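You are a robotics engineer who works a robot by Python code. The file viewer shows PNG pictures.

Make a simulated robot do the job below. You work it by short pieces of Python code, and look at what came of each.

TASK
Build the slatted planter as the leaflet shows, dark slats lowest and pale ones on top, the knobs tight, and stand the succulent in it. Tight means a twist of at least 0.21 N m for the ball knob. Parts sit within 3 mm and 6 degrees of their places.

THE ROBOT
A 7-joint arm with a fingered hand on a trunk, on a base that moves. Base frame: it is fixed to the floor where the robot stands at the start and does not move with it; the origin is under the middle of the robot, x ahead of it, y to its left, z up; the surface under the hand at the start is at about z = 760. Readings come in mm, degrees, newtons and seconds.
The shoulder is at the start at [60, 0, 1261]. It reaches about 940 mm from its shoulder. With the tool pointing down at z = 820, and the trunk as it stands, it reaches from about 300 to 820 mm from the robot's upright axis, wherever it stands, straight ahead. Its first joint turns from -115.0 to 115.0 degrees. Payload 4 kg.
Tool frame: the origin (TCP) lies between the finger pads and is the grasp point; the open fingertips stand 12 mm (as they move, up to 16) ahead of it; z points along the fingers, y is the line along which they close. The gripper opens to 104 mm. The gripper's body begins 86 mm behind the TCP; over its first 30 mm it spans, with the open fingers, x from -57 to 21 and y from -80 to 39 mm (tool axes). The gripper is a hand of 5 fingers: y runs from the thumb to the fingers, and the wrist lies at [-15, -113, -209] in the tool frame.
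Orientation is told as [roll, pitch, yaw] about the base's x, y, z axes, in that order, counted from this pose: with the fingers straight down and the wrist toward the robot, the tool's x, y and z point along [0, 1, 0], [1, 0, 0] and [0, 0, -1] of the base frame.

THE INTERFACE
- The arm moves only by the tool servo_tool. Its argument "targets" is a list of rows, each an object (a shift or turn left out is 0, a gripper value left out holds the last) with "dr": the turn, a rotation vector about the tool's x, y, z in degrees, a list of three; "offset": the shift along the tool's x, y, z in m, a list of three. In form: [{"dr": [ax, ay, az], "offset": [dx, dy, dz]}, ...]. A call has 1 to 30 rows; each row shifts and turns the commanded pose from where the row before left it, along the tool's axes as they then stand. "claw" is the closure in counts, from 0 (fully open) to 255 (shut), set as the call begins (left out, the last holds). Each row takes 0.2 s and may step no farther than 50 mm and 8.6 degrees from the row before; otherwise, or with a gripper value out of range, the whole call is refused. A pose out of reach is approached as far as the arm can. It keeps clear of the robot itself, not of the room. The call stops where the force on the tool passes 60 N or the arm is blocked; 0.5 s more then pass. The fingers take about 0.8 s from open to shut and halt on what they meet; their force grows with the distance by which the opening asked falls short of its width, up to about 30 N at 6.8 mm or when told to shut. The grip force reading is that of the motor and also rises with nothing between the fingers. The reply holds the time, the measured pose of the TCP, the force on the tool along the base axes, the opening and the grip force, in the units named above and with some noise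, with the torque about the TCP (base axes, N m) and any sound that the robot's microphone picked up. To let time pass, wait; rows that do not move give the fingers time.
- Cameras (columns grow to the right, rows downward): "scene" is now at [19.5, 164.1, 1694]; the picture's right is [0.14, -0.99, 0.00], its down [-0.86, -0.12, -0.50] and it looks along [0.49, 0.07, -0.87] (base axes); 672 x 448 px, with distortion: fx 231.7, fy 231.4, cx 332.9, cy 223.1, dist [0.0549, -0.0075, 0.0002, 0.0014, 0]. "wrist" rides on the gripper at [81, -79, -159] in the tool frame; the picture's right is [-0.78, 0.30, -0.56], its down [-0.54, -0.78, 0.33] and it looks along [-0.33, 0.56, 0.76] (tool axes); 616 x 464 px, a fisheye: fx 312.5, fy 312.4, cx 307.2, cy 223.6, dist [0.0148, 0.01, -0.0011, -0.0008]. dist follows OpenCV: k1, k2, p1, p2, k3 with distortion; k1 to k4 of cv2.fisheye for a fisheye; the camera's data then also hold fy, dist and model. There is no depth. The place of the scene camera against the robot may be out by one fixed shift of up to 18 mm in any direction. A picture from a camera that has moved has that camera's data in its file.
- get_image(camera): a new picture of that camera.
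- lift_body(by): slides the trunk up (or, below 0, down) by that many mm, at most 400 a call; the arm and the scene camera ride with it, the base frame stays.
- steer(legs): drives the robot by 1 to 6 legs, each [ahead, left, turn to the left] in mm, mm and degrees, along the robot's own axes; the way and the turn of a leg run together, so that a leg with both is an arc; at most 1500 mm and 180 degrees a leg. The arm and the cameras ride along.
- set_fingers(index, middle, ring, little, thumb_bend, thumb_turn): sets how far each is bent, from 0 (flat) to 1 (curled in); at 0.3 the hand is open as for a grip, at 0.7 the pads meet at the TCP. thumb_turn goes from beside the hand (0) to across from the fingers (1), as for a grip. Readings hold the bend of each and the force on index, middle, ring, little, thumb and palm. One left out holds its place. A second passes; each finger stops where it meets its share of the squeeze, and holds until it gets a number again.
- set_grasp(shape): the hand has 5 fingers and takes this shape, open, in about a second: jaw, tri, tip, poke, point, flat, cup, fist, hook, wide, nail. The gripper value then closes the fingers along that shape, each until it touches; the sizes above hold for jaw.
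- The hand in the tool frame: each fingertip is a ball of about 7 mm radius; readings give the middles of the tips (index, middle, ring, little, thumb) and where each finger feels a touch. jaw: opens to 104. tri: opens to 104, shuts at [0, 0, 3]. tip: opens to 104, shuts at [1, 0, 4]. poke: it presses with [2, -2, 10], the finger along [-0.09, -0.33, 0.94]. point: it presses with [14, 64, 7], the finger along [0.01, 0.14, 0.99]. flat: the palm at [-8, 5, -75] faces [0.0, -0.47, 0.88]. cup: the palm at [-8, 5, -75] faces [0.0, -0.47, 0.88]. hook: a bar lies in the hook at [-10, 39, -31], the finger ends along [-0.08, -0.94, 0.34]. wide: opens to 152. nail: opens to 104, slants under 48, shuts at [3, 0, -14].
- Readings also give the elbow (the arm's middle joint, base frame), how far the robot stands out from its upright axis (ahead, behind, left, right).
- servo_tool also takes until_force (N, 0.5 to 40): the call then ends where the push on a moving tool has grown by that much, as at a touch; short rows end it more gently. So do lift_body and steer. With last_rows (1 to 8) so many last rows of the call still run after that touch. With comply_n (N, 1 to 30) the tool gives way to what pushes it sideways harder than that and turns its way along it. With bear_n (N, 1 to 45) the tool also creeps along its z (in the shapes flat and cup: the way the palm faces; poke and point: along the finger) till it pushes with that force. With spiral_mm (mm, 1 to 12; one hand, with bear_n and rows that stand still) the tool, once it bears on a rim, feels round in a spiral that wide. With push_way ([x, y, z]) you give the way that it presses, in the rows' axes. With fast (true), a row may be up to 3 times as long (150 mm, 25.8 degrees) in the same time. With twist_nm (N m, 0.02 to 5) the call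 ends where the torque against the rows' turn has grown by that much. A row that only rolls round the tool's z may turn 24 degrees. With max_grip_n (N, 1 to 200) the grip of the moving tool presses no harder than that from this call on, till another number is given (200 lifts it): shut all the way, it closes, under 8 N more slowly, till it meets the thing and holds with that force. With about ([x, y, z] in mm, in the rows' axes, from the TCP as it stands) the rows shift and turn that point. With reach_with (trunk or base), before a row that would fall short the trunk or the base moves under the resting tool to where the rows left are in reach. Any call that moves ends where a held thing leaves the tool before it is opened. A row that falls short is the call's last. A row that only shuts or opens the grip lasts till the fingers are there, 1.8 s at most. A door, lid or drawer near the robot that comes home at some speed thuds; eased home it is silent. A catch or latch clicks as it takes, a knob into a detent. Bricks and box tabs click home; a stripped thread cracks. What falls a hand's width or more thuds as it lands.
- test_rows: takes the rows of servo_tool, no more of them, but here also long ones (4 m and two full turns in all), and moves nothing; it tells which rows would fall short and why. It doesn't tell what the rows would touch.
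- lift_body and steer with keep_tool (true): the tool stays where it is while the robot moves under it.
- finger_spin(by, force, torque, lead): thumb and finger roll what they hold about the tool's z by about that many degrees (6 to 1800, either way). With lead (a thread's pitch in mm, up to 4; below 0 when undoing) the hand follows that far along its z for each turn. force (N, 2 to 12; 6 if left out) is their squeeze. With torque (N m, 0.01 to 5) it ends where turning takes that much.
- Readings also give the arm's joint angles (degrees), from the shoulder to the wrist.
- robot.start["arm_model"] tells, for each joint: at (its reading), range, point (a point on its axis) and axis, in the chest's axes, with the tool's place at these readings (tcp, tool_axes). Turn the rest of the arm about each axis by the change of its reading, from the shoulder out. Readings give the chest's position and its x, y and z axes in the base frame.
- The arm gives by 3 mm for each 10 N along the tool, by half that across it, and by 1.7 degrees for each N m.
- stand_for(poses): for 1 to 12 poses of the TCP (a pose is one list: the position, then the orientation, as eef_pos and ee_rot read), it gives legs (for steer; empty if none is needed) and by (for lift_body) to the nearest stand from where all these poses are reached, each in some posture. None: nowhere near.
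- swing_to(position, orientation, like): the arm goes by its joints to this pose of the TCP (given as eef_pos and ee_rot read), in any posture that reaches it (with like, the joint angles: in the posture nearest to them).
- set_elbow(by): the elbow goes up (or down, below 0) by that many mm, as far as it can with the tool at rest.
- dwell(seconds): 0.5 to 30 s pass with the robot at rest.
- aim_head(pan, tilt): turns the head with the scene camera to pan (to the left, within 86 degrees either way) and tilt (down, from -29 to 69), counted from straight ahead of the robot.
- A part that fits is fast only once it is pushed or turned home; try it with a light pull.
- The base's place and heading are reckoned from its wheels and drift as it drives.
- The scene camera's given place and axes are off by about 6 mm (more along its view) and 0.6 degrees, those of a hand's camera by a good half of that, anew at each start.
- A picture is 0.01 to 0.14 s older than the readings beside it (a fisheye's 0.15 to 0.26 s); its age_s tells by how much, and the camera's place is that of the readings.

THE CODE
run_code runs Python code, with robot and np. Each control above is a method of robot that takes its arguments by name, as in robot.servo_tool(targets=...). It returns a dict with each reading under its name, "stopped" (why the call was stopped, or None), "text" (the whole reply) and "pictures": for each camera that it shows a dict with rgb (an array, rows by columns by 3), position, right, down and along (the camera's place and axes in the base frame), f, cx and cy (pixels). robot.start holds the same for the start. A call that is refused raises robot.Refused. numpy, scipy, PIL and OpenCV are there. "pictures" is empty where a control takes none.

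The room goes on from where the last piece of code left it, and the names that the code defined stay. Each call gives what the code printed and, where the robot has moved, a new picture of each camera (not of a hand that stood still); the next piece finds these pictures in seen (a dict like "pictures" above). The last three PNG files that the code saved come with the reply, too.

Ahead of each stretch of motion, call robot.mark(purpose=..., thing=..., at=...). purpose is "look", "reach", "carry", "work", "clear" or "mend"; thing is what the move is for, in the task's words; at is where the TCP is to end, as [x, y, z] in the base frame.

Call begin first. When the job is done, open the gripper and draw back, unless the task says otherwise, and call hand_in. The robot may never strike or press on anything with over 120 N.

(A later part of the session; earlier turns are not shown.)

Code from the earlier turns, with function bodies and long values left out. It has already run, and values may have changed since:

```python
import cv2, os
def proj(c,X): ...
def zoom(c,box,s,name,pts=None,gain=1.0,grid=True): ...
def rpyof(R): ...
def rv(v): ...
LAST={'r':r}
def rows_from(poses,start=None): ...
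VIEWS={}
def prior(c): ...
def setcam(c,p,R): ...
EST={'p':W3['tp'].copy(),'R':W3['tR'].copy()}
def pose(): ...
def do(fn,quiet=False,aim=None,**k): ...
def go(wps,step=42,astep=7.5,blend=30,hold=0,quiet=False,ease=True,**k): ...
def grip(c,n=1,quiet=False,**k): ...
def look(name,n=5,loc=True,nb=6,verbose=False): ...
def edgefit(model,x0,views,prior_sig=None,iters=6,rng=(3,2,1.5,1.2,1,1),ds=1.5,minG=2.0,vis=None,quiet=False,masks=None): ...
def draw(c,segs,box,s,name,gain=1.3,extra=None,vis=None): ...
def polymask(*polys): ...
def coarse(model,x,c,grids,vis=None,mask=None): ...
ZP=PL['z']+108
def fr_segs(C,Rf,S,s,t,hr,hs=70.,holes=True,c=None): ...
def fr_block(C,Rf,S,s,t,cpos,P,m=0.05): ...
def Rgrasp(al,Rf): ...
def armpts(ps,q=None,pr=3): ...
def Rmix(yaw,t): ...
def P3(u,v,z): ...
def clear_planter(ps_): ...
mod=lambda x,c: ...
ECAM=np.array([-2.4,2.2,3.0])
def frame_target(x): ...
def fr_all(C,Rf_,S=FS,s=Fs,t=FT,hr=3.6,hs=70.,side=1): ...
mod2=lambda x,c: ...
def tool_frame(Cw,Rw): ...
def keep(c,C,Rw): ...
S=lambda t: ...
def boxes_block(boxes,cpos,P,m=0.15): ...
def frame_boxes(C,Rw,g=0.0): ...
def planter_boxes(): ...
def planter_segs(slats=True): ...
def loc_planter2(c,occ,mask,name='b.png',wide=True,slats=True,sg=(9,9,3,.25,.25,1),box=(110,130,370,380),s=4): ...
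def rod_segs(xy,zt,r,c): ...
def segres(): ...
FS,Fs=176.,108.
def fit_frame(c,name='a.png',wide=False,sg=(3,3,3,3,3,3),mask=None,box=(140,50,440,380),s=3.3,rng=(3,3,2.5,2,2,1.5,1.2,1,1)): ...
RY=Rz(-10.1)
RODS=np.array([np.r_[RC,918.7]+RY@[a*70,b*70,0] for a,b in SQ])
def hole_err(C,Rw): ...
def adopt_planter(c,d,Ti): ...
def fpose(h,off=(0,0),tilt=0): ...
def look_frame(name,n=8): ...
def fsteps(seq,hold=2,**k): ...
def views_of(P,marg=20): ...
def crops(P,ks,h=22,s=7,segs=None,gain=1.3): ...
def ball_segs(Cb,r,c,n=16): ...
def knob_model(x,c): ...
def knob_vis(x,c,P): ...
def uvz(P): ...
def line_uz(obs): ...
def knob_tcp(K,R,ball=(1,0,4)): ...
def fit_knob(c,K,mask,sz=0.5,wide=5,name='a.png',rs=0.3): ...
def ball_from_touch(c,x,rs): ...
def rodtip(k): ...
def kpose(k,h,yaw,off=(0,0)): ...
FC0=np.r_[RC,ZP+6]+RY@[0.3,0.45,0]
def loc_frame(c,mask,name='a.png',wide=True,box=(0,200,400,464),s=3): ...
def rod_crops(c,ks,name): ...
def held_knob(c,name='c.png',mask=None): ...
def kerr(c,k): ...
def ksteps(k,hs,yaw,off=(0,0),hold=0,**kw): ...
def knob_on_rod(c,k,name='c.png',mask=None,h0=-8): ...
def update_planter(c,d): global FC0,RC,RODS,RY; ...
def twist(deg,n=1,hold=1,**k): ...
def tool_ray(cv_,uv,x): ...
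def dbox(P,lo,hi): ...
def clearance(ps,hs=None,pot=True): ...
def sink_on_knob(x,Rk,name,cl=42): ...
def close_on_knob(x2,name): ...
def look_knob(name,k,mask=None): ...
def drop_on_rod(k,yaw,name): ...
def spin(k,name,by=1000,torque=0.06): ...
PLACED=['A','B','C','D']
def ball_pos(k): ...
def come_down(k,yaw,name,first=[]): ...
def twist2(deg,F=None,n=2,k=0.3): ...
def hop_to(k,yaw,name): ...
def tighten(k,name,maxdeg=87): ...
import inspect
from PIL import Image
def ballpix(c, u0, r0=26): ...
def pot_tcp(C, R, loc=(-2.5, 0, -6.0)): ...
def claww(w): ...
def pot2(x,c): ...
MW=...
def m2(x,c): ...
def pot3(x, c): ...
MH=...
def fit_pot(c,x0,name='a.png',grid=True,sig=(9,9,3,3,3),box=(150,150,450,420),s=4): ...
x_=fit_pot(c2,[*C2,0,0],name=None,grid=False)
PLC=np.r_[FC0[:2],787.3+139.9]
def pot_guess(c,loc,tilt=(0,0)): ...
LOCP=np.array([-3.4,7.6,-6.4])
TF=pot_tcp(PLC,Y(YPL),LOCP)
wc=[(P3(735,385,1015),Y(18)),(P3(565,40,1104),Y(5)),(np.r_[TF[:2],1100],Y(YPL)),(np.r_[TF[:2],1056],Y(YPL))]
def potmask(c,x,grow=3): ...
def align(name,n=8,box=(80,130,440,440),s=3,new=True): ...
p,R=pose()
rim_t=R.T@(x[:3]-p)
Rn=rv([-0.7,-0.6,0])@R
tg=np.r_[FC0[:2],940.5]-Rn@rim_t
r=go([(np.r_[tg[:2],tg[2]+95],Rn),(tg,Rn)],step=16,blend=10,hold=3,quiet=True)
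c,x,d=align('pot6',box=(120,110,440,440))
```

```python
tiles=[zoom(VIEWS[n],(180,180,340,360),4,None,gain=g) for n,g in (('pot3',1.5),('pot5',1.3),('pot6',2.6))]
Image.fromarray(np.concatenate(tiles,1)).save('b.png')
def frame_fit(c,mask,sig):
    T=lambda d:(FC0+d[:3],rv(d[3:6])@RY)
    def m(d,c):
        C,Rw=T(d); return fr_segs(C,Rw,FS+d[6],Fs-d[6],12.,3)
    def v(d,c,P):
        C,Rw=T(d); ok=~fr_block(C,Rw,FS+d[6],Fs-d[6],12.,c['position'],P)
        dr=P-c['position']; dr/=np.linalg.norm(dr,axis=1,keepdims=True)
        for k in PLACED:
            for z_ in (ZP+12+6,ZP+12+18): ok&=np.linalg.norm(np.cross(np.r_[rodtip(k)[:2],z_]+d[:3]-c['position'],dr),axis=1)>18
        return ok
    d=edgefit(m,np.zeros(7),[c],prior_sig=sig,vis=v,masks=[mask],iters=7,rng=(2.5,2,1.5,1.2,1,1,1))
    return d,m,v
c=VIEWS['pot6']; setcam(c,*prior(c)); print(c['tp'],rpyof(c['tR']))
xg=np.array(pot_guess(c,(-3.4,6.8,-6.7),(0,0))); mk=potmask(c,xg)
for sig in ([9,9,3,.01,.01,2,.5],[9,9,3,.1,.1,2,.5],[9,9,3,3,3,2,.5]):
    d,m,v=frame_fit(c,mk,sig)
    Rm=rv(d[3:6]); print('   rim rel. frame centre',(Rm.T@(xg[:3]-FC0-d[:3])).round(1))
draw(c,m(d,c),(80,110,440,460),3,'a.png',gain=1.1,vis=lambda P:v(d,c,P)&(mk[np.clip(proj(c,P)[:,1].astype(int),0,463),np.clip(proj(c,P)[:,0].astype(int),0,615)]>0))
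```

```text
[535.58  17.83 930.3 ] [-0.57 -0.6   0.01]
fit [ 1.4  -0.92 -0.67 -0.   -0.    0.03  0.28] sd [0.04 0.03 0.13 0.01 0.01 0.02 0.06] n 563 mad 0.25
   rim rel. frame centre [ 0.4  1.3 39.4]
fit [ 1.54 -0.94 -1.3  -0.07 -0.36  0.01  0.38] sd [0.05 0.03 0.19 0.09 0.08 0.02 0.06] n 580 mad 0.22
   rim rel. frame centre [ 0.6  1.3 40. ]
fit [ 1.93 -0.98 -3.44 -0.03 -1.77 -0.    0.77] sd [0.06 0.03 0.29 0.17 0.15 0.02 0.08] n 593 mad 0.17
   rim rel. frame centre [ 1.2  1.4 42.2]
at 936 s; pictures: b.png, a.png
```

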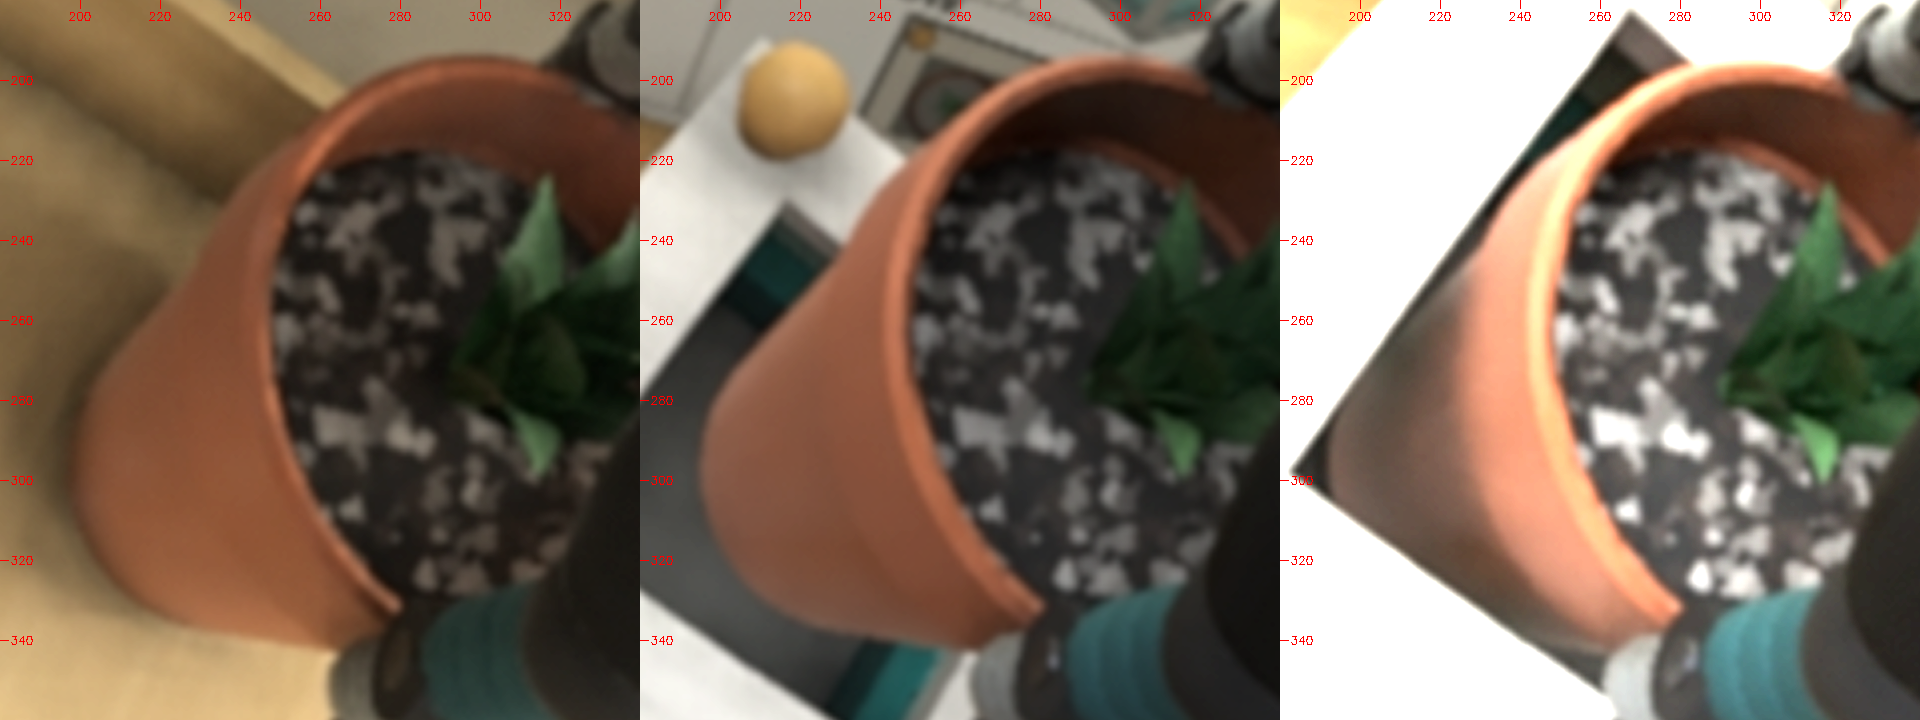

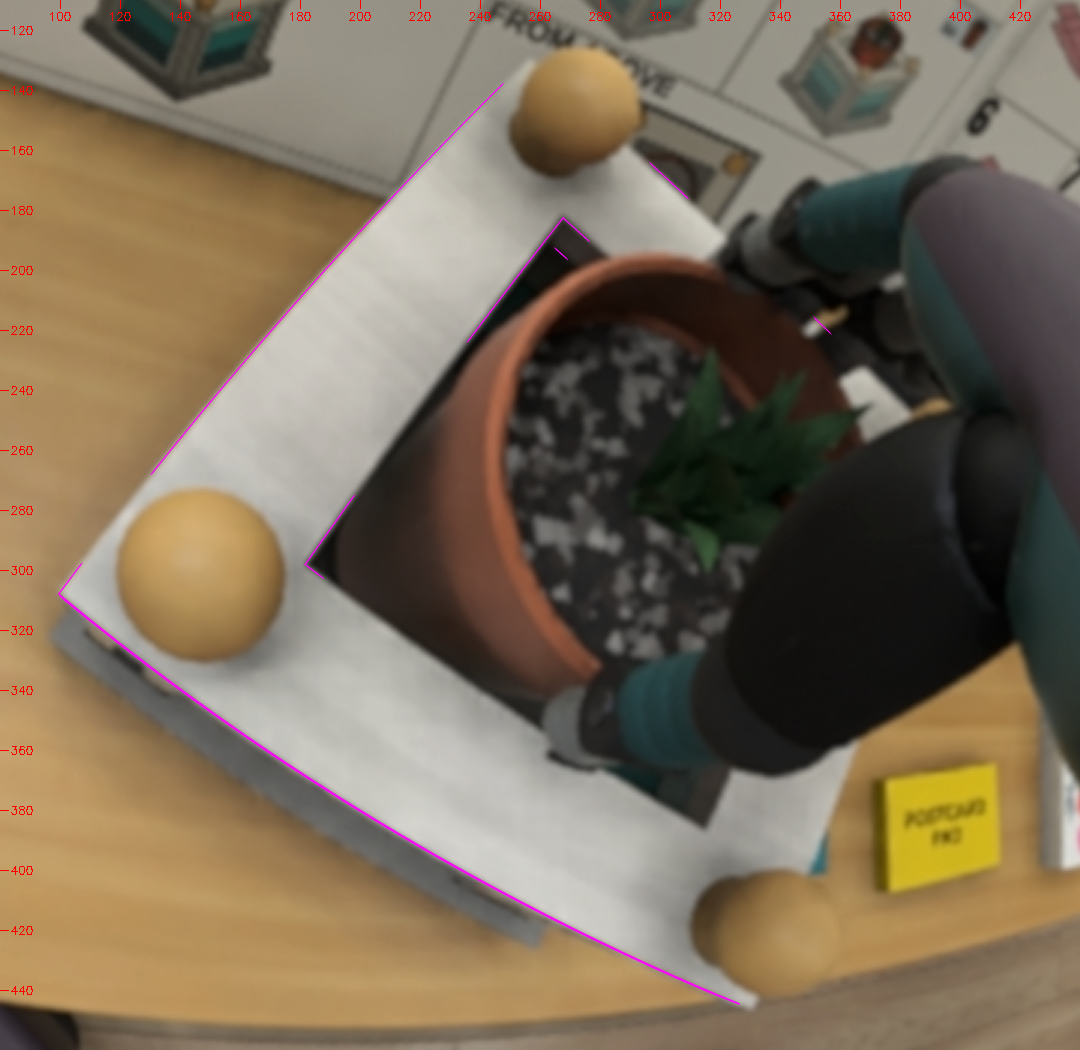

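```python
def align2(name,n=10,new=True,box=(160,160,400,400),s=4,tilt=(1.0,0)):
    c=look(name,n=n,loc=False) if new else VIEWS[name]
    setcam(c,*prior(c))
    xg=np.array(pot_guess(c,(-3.4,6.8,-6.7),tilt)); mk=potmask(c,xg)
    d,m,v=frame_fit(c,mk,[9,9,3,.05,.05,2,.5])
    Rm=rv(d[3:6]); setcam(c,(c['tp']-FC0-d[:3])@Rm+FC0,Rm.T@c['tR']); EST['p'],EST['R']=c['tp'].copy(),c['tR'].copy()
    cg=dict(c); cg['rgb']=(255*(c['rgb'].astype(float)/255)**0.5)
    def vp(x,cc,P):
        ok=np.ones(len(P),bool); dr=P-cc['position']; t=(907.3-cc['position'][2])/dr[:,2]; Q=(cc['position']+dr*t[:,None]-FC0)@RY
        return np.where(P[:,2]<912,np.abs(Q[:,:2]).max(1)<Fs-2.2,True)
    xg=np.array(pot_guess(c,(-3.4,6.8,-6.7),tilt))
    x=edgefit(pot3,xg,[cg],prior_sig=[9,9,.02,3,.25],rng=(2,1.8,1.5,1.2,1,1),ds=0.7,minG=0.8,masks=[MH],vis=vp)
    draw(cg,pot3(x,cg),box,s,'a.png',gain=1.15,vis=lambda P:vp(x,cg,P))
    ax=rv([x[3],x[4],0])@[0,0,1.]
    print('rim off',(x[:3]-PLC).round(1),'foot off',(x[:3]-ax*139.9-[*FC0[:2],787.3]).round(1),'tool',c['tp'].round(1),rpyof(c['tR']).round(2))
    return c,x,d
c,x,d=align2('pot6',new=False)
```

```text
fit [ 1.44 -0.93 -0.84 -0.02 -0.1   0.03  0.32] sd [0.05 0.03 0.15 0.05 0.05 0.02 0.06] n 554 mad 0.25
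fit [538.44  17.75 940.89   1.72   0.42] sd [0.04 0.03 0.02 0.04 0.06] n 466 mad 0.42
rim off [ 0.2  1.2 13.7] foot off [-0.8  5.4 13.8] tool [534.2  18.8 931.1] [-0.55 -0.5  -0.02]
at 936 s; pictures: a.png
```

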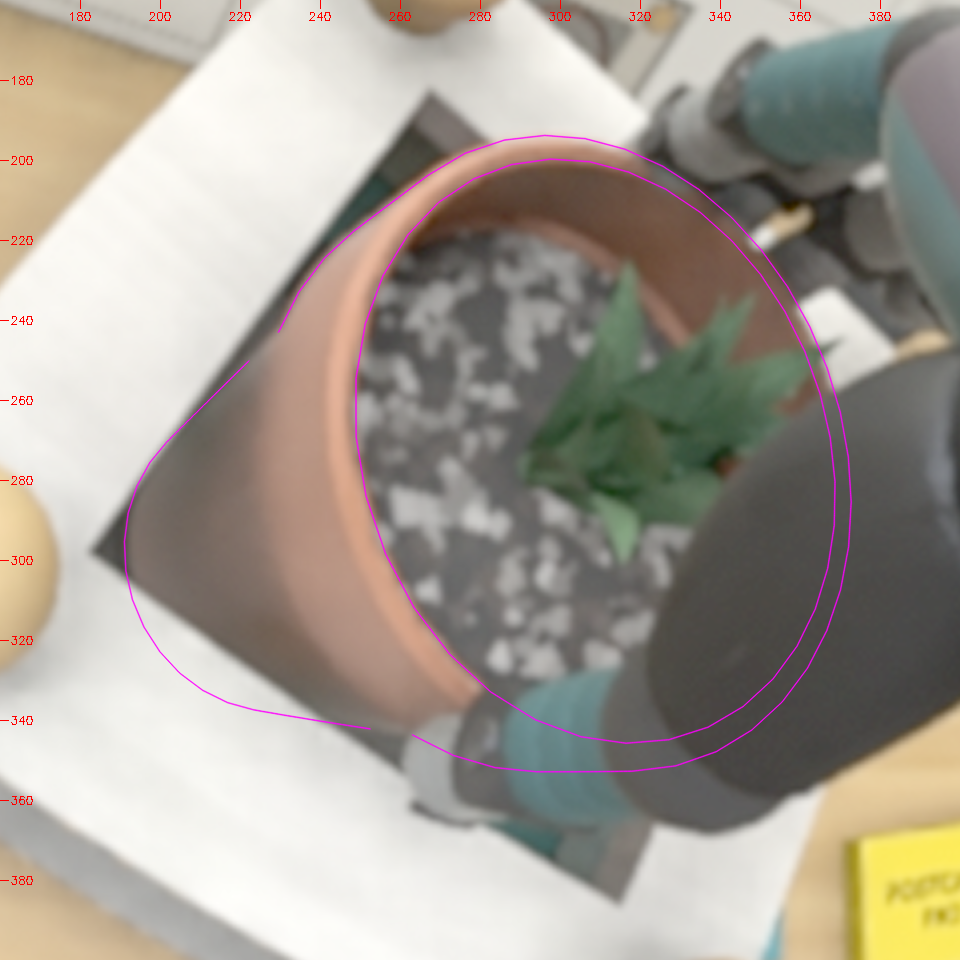

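```python
print(FS,Fs)
src=inspect.getsource(align2).replace('<Fs-2.2','<54-2.0'); exec(src)
c,x,d=align2('pot6',new=False)
```

```text
176.0 108.0
fit [ 1.44 -0.93 -0.84 -0.02 -0.1   0.03  0.32] sd [0.05 0.03 0.15 0.05 0.05 0.02 0.06] n 554 mad 0.25
fit [538.43  17.76 940.89   1.76   0.46] sd [0.04 0.03 0.02 0.07 0.08] n 405 mad 0.45
rim off [ 0.2  1.2 13.7] foot off [-0.9  5.5 13.8] tool [534.2  18.8 931.1] [-0.55 -0.5  -0.02]
at 936 s; pictures: a.png
```

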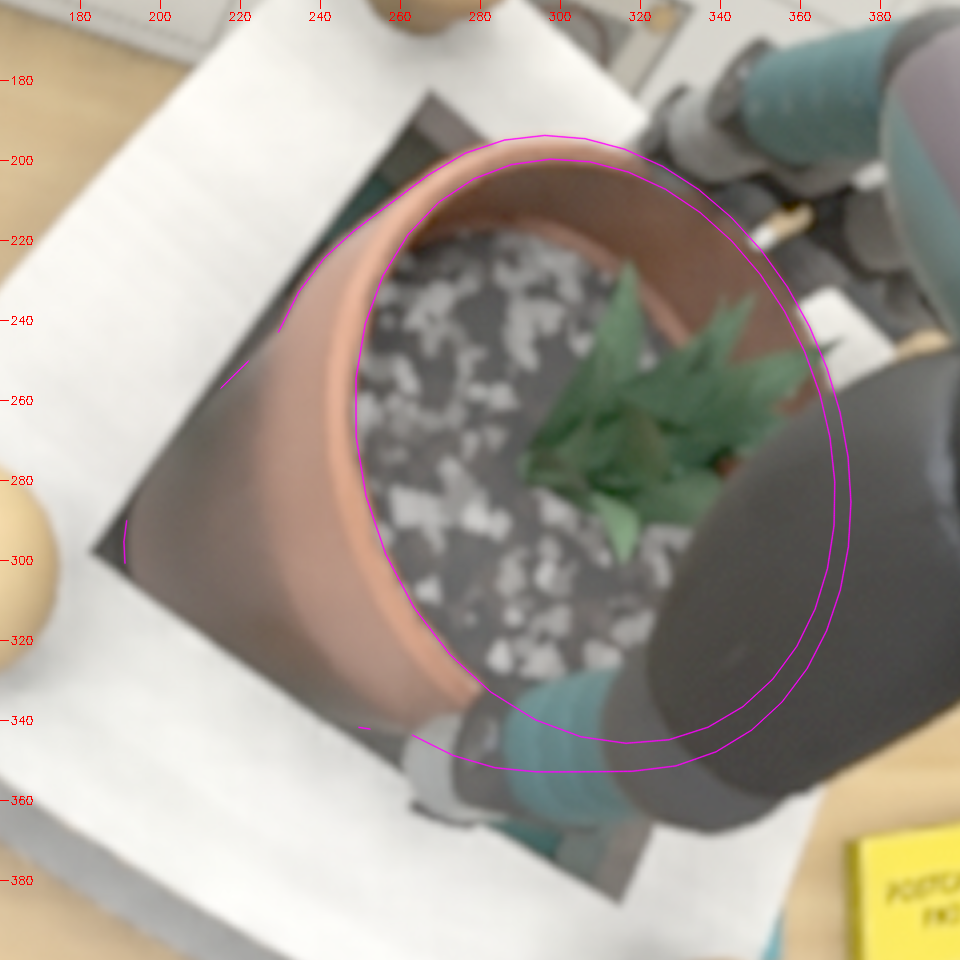

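```python
p,R=pose(); rim_t=R.T@(x[:3]-p)
Rn=rv([-0.9,0.0,0])@R
tg=np.r_[FC0[0]+0.3,FC0[1]-1.4,927.2+4.7]-Rn@rim_t; print(tg-p,rpyof(Rn))
r=go([(np.r_[tg[:2],tg[2]+4],Rn),(tg,Rn)],step=4,blend=2,hold=3,quiet=True,until_force=3); print(r['stopped'],r['eef_pos'],r['ee_rot'],r.get('mean force'),r['finger forces'],r['fingertips'],r['touch'])
c,x,d=align2('pot7')
```

```text
[ 0.11 -2.8  -9.01] [-1.45 -0.5  -0.01]
None [535.4, 15.0, 921.7] [-1.2, -0.7, 0.0] [-0.05, 0.14, -4.22] [12.5, 3.5, 0.0, 0.0, 15.7, 0.0] [[6.4, 58.7, 2.3], [-11.2, 59.1, 2.0], [-26.7, 57.3, -0.4], [-43.4, 55.7, -18.4], [0.3, -48.8, 2.5]] [[4.8, 54.2, -5.7], [-10.0, 54.1, 2.6], None, None, [-0.5, -42.6, -3.7]]
fit [ 0.58 -1.16 -0.52 -0.02 -0.09  0.04  0.35] sd [0.04 0.02 0.13 0.05 0.05 0.02 0.05] n 603 mad 0.19
fit [538.92  14.82 932.63   1.13   0.42] sd [0.04 0.03 0.02 0.04 0.07] n 480 mad 0.35
rim off [ 0.7 -1.7  5.4] foot off [-0.4  1.1  5.5] tool [534.7  15.7 922.9] [-1.15 -0.57 -0.04]
at 938 s; pictures: scene, wrist, a.png
```

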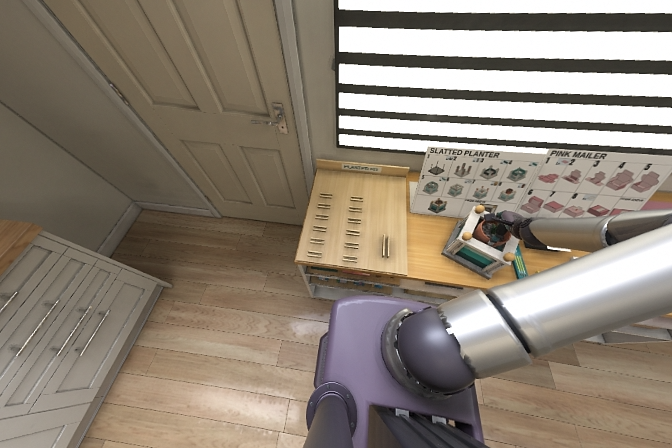

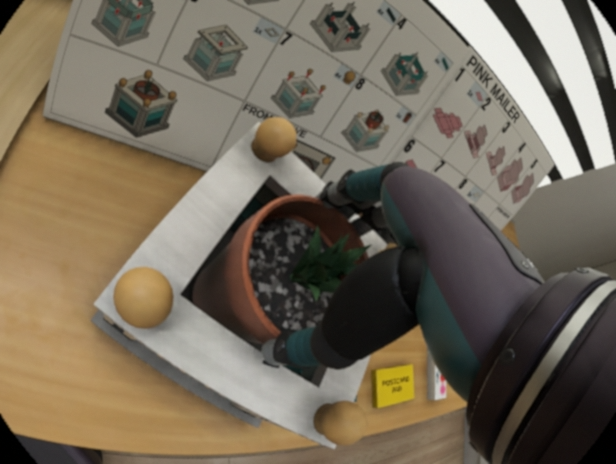

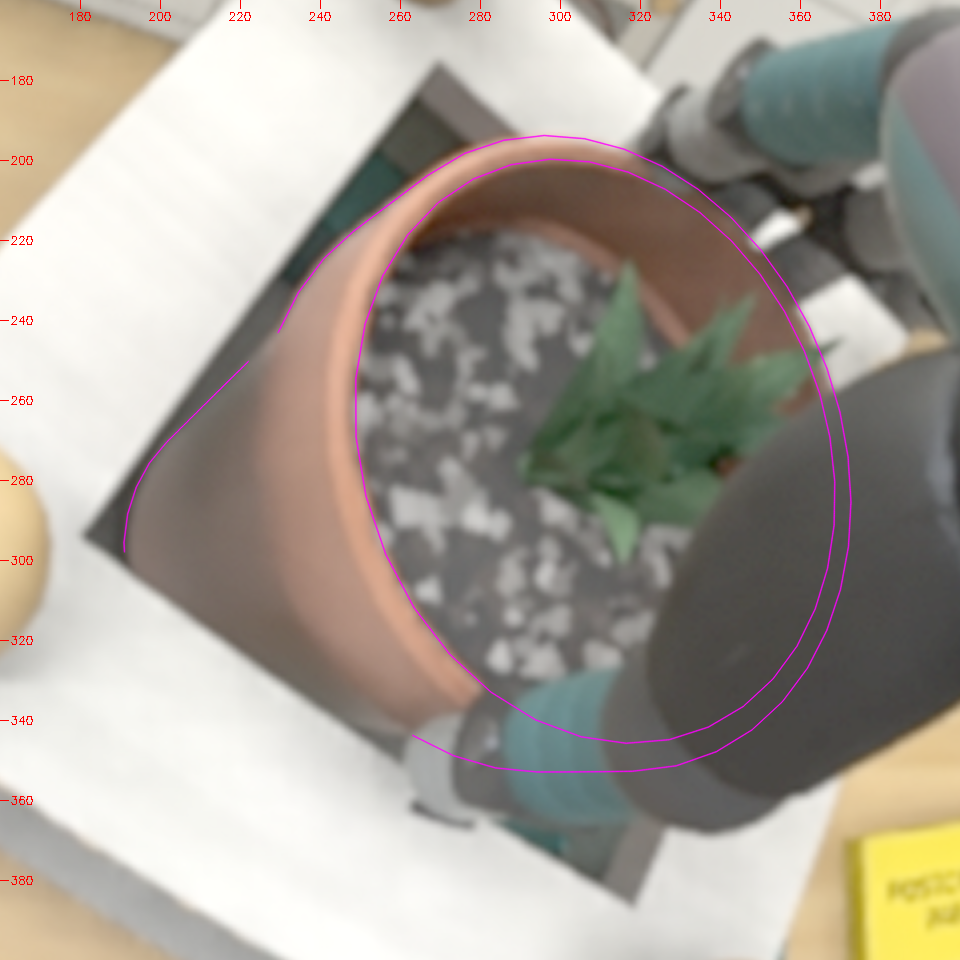

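```python
p,R=pose()
P=[(p+np.array([0,-0.3*min(1,i/2),-1.5*i]),R) for i in range(1,8)]
r=do(robot.servo_tool,True,aim=P[-1],targets=rows_from(P),until_force=3.5)
print(r['stopped'],r['eef_pos'],r['wrist_force'],r['finger forces'],r['touch'])
r=do(robot.dwell,True,seconds=0.5); print(r['mean force'],r['touch'])
c,x,d=align2('pot8')
```

```text
stopped in row 7: the force on the tool changed by as much as was asked; the commanded pose now lies on the row's line, as far along as the tool got [536.5, 15.9, 915.9] [0.7, 0.5, -0.7] [14.3, 2.4, 1.1, 0.1, 15.0, 0.0] [[6.2, 51.9, -2.7], [-10.6, 52.2, 4.6], [-25.6, 49.2, -0.1], None, [-0.7, -44.8, 1.5]]
[1.12, -0.48, -1.12] [[6.2, 52.9, -4.6], [-10.0, 51.7, 3.7], [-25.0, 49.6, -0.6], None, [-0.6, -45.2, 1.0]]
fit [ 0.77 -1.16 -1.23 -0.01 -0.09  0.09  0.39] sd [0.04 0.03 0.14 0.05 0.05 0.02 0.06] n 577 mad 0.29
fit [538.75  15.05 927.32   0.08   0.28] sd [0.07 0.04 0.02 0.04 0.11] n 301 mad 0.39
rim off [ 0.5 -1.5  0.1] foot off [-0.2 -1.3  0.1] tool [534.7  16.4 917.5] [-1.12 -1.08 -0.03]
at 940 s; pictures: scene, wrist, a.png
```

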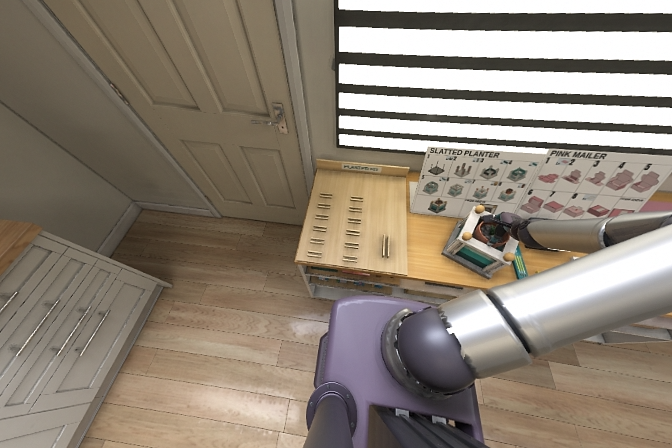

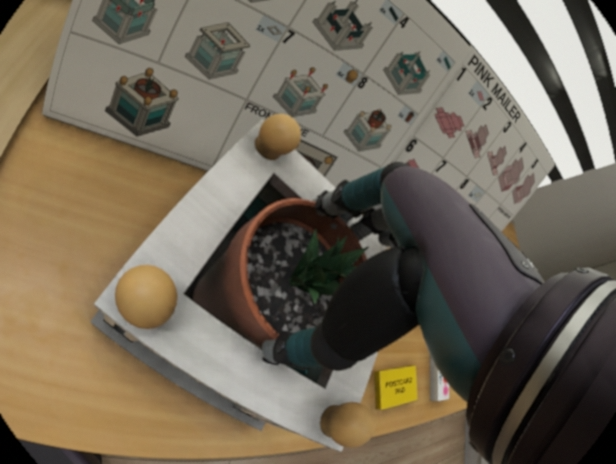

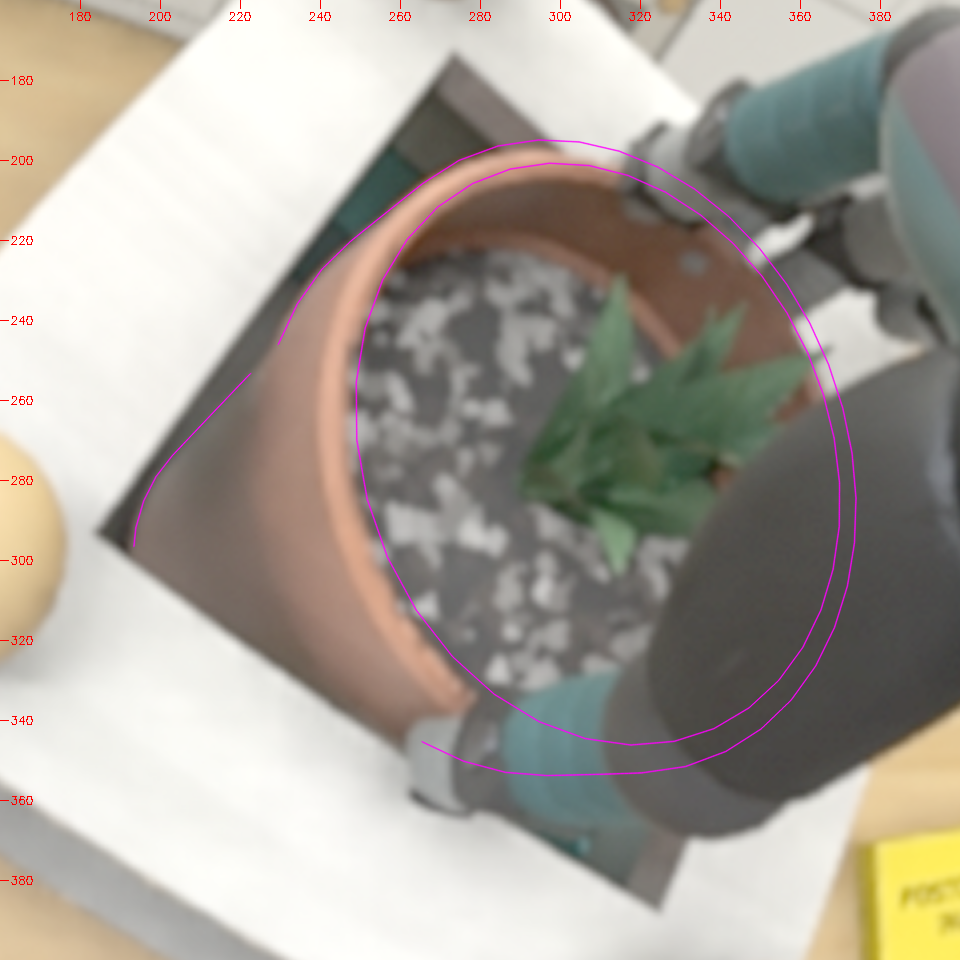

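```python
def pot_in_planter(c,mask,tiltsig=0.01,box=(160,160,400,400),s=4,zsig=0.02,x0=None):
    cg=dict(c); cg['rgb']=(255*(c['rgb'].astype(float)/255)**0.7)
    def vp(x,cc,P):
        dr=P-cc['position']; t=(907.3-cc['position'][2])/dr[:,2]; Q=(cc['position']+dr*t[:,None]-FC0)@RY
        return np.where(P[:,2]<909,np.abs(Q[:,:2]).max(1)<54-2.0,True)
    xg=np.array([*PLC,0,0.]) if x0 is None else np.array(x0)
    xg=coarse(pot3,xg,cg,[(0,np.arange(-5,5.1,.5)),(1,np.arange(-5,5.1,.5))],vp,mask)
    x=edgefit(pot3,xg,[cg],prior_sig=[9,9,zsig,tiltsig,tiltsig],rng=(1.8,1.5,1.2,1,1),ds=0.7,minG=0.8,masks=[mask],vis=vp)
    draw(cg,pot3(x,cg),box,s,'a.png',gain=1.15,vis=lambda P:vp(x,cg,P))
    ax=rv([x[3],x[4],0])@[0,0,1.]
    print('rim off',(x[:3]-PLC).round(1),'foot off',(x[:3]-ax*139.9-[*FC0[:2],787.3]).round(1),'rim in tool',(c['tR'].T@(x[:3]-c['tp'])+ECAM).round(1))
    return x
MH2=MH&polymask([(310,180),(310,220),(345,235),(380,235),(380,180)])
x=pot_in_planter(c,MH2); x=pot_in_planter(c,MH2,tiltsig=2,zsig=1)
print(LAST['r']['fingertips'])
```

```text
fit [537.58  19.86 927.2   -0.    -0.  ] sd [0.07 0.04 0.02 0.01 0.01] n 172 mad 0.3
rim off [-0.7  3.3  0. ] foot off [-0.7  3.3  0. ] rim in tool [ 0.8  5.2 -6.7]
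fit [538.22  19.4  925.65  -0.07  -3.29] sd [0.18 0.07 0.27 0.17 0.29] n 203 mad 0.27
rim off [-0.   2.9 -1.6] foot off [ 8.   2.7 -1.3] rim in tool [ 0.4  5.9 -5.1]
[[5.8, 56.4, 4.2], [-10.3, 56.7, 4.0], [-28.9, 54.3, 0.2], [-43.1, 52.8, -17.2], [-0.1, -47.4, 2.8]]
at 940 s; pictures: a.png
```

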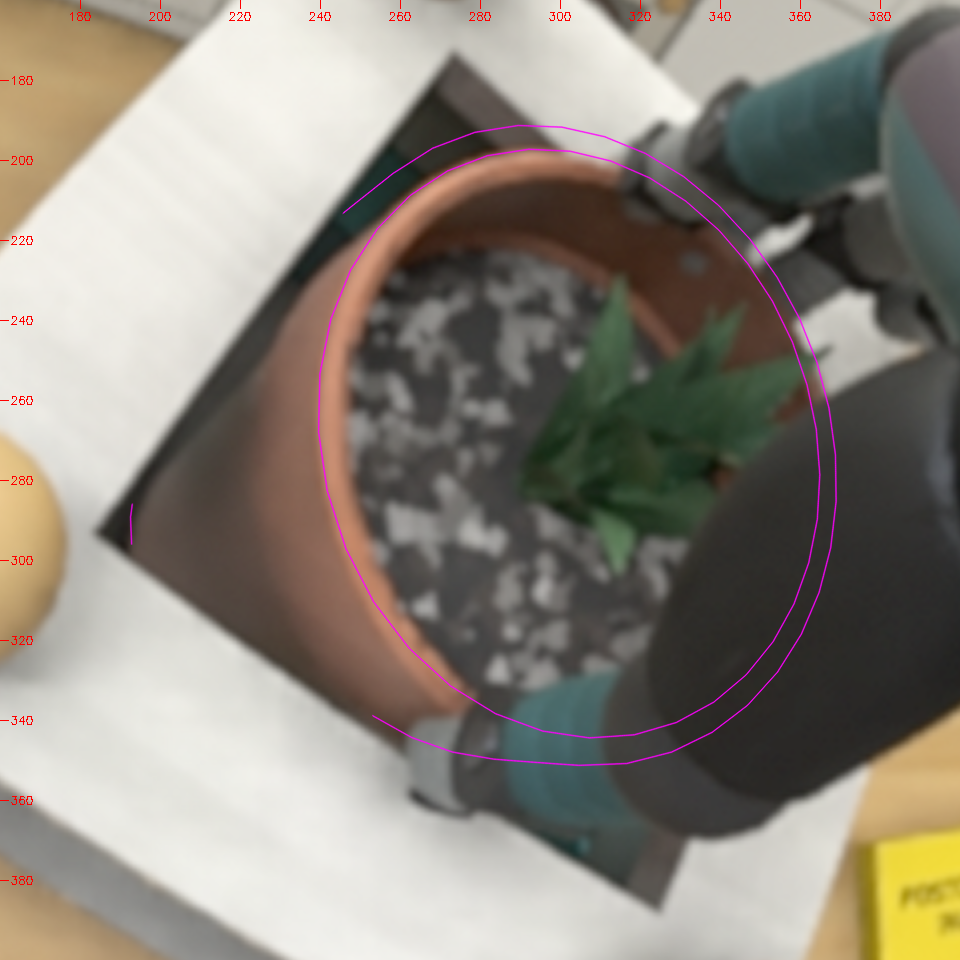

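```python
src=inspect.getsource(pot_in_planter).replace("xg=coarse(pot3,xg,cg,[(0,np.arange(-5,5.1,.5)),(1,np.arange(-5,5.1,.5))],vp,mask)","xg=coarse(pot3,xg,cg,[(0,np.arange(-1.5,1.6,.5)),(1,np.arange(-1.5,1.6,.5))],vp,mask)"); exec(src)
x=pot_in_planter(c,MH2,tiltsig=2,zsig=1,x0=[*(PLC+[-2,-1,0]),0,0]); x=pot_in_planter(c,MH2,x0=[*(PLC+[-2,-1,0]),0,0])
```

```text
fit [537.56  15.03 925.3    0.12   0.84] sd [0.17 0.08 0.28 0.04 0.14] n 422 mad 0.31
rim off [-0.7 -1.5 -1.9] foot off [-2.7 -1.2 -1.9] rim in tool [-3.9  5.2 -4.7]
fit [536.88  15.33 927.2    0.     0.  ] sd [0.04 0.03 0.02 0.01 0.01] n 367 mad 0.29
rim off [-1.4 -1.2 -0. ] foot off [-1.4 -1.2 -0. ] rim in tool [-3.7  4.6 -6.6]
at 940 s; pictures: a.png
```

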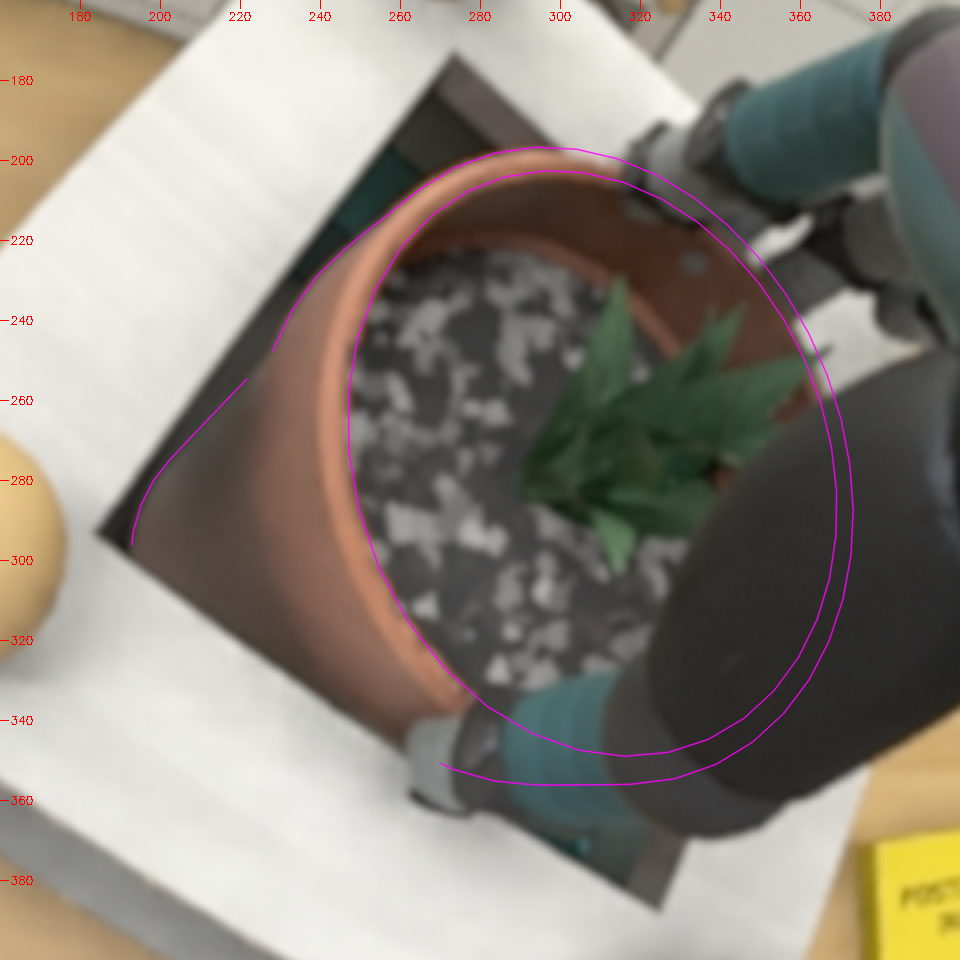

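```python
p,R=pose()
robot.mark(purpose="clear",thing='succulent',at=[round(p[0],1),round(p[1],1),1010])
r=grip(claww(120),n=4,quiet=True); print(r['stopped'],r['mean force'],r['finger forces'],r['fingertips'])
MW2=MW&polymask([(310,160),(310,205),(345,226),(385,236),(385,160)])
c=look('pot9',n=10,loc=False)
xg=np.array([*PLC,0,0]); mk=potmask(c,xg)&MW2
d,m,v=frame_fit(c,mk,[9,9,3,.05,.05,2,.5])
Rm=rv(d[3:6]); setcam(c,(c['tp']-FC0-d[:3])@Rm+FC0,Rm.T@c['tR']); EST['p'],EST['R']=c['tp'].copy(),c['tR'].copy()
x=pot_in_planter(c,MW2,zsig=2,x0=[*(PLC+[-1,-.5,0]),0,0])
```

```text
None [0.0, 0.07, -0.12] [0.0, 0.0, 0.0, 0.0, 0.0, 0.0] [[6.6, 66.1, -2.2], [-10.7, 66.9, 0.3], [-26.1, 68.6, -3.3], [-43.7, 65.1, -25.9], [-0.1, -67.4, -2.5]]
fit [ 1.4  -0.94 -0.7  -0.01 -0.09  0.1   0.33] sd [0.04 0.03 0.14 0.05 0.05 0.02 0.06] n 548 mad 0.22
fit [534.28  15.4  929.56   0.    -0.  ] sd [0.07 0.04 0.13 0.01 0.01] n 375 mad 0.31
rim off [-4.  -1.1  2.4] foot off [-3.9 -1.1  2.4] rim in tool [ -3.6   2.6 -10.4]
at 942 s; pictures: scene, wrist, a.png
```

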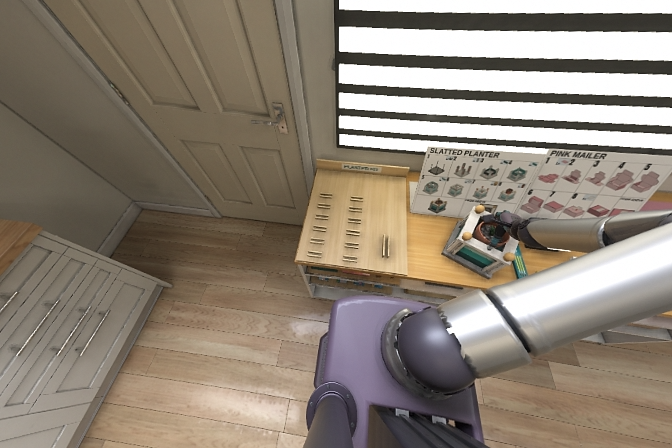

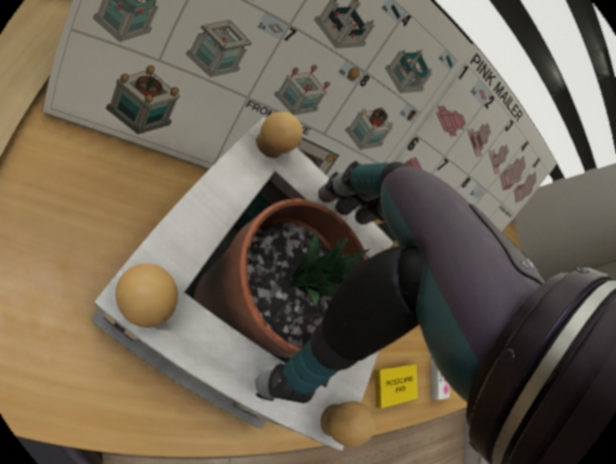

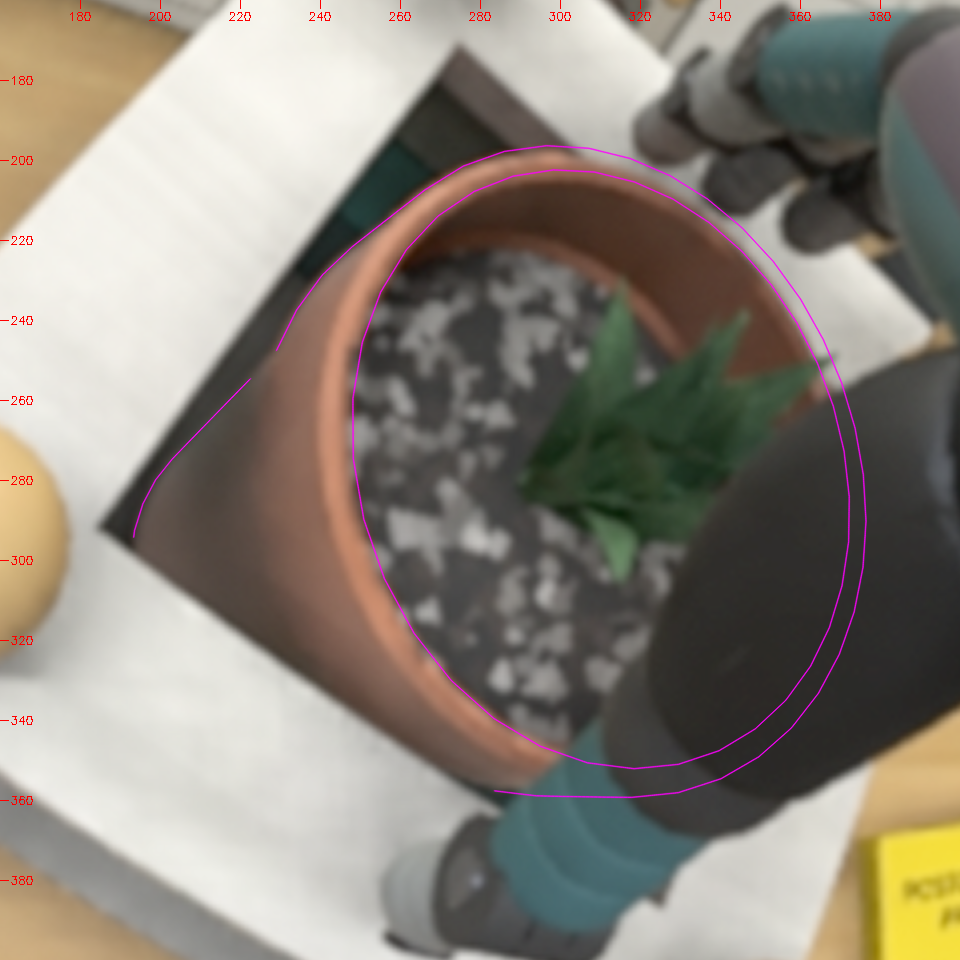

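```python
def unwrap(c,C,name=None,r0=38,r1=60):
    a=np.radians(np.arange(0,360,0.3)); rr=np.arange(r0,r1,0.0625)
    P=np.stack([C[0]+rr[:,None]*np.cos(a),C[1]+rr[:,None]*np.sin(a),np.full((len(rr),len(a)),C[2])],2)
    u=proj(c,P.reshape(-1,3)).reshape(len(rr),len(a),2).astype(np.float32)
    o=cv2.remap(np.ascontiguousarray(c['rgb']).astype(np.float32),u[...,0],u[...,1],cv2.INTER_CUBIC); raw=o.copy()
    o=(255*(np.clip(o,0,255)/255)**0.7).astype(np.uint8)
    for r_ in (46,50.1):
        for x_ in range(0,len(a),12): cv2.line(o,(x_,int((r_-r0)*16)),(x_+4,int((r_-r0)*16)),(255,0,255),1)
    for d_ in range(0,360,30): cv2.putText(o,str(d_),(int(d_/0.3),12),0,0.45,(0,255,0),1)
    return o,raw,a,rr
o1,*_=unwrap(VIEWS['pot9'],PLC)
c2=VIEWS['pot2']; o2,*_=unwrap(c2,x_[:3])
Image.fromarray(np.concatenate([o1,o2],0)).save('b.png')
zoom(VIEWS['pot9'],(170,160,400,400),5,'c.png',gain=1.3)
```

```text
at 942 s; pictures: b.png, c.png
```

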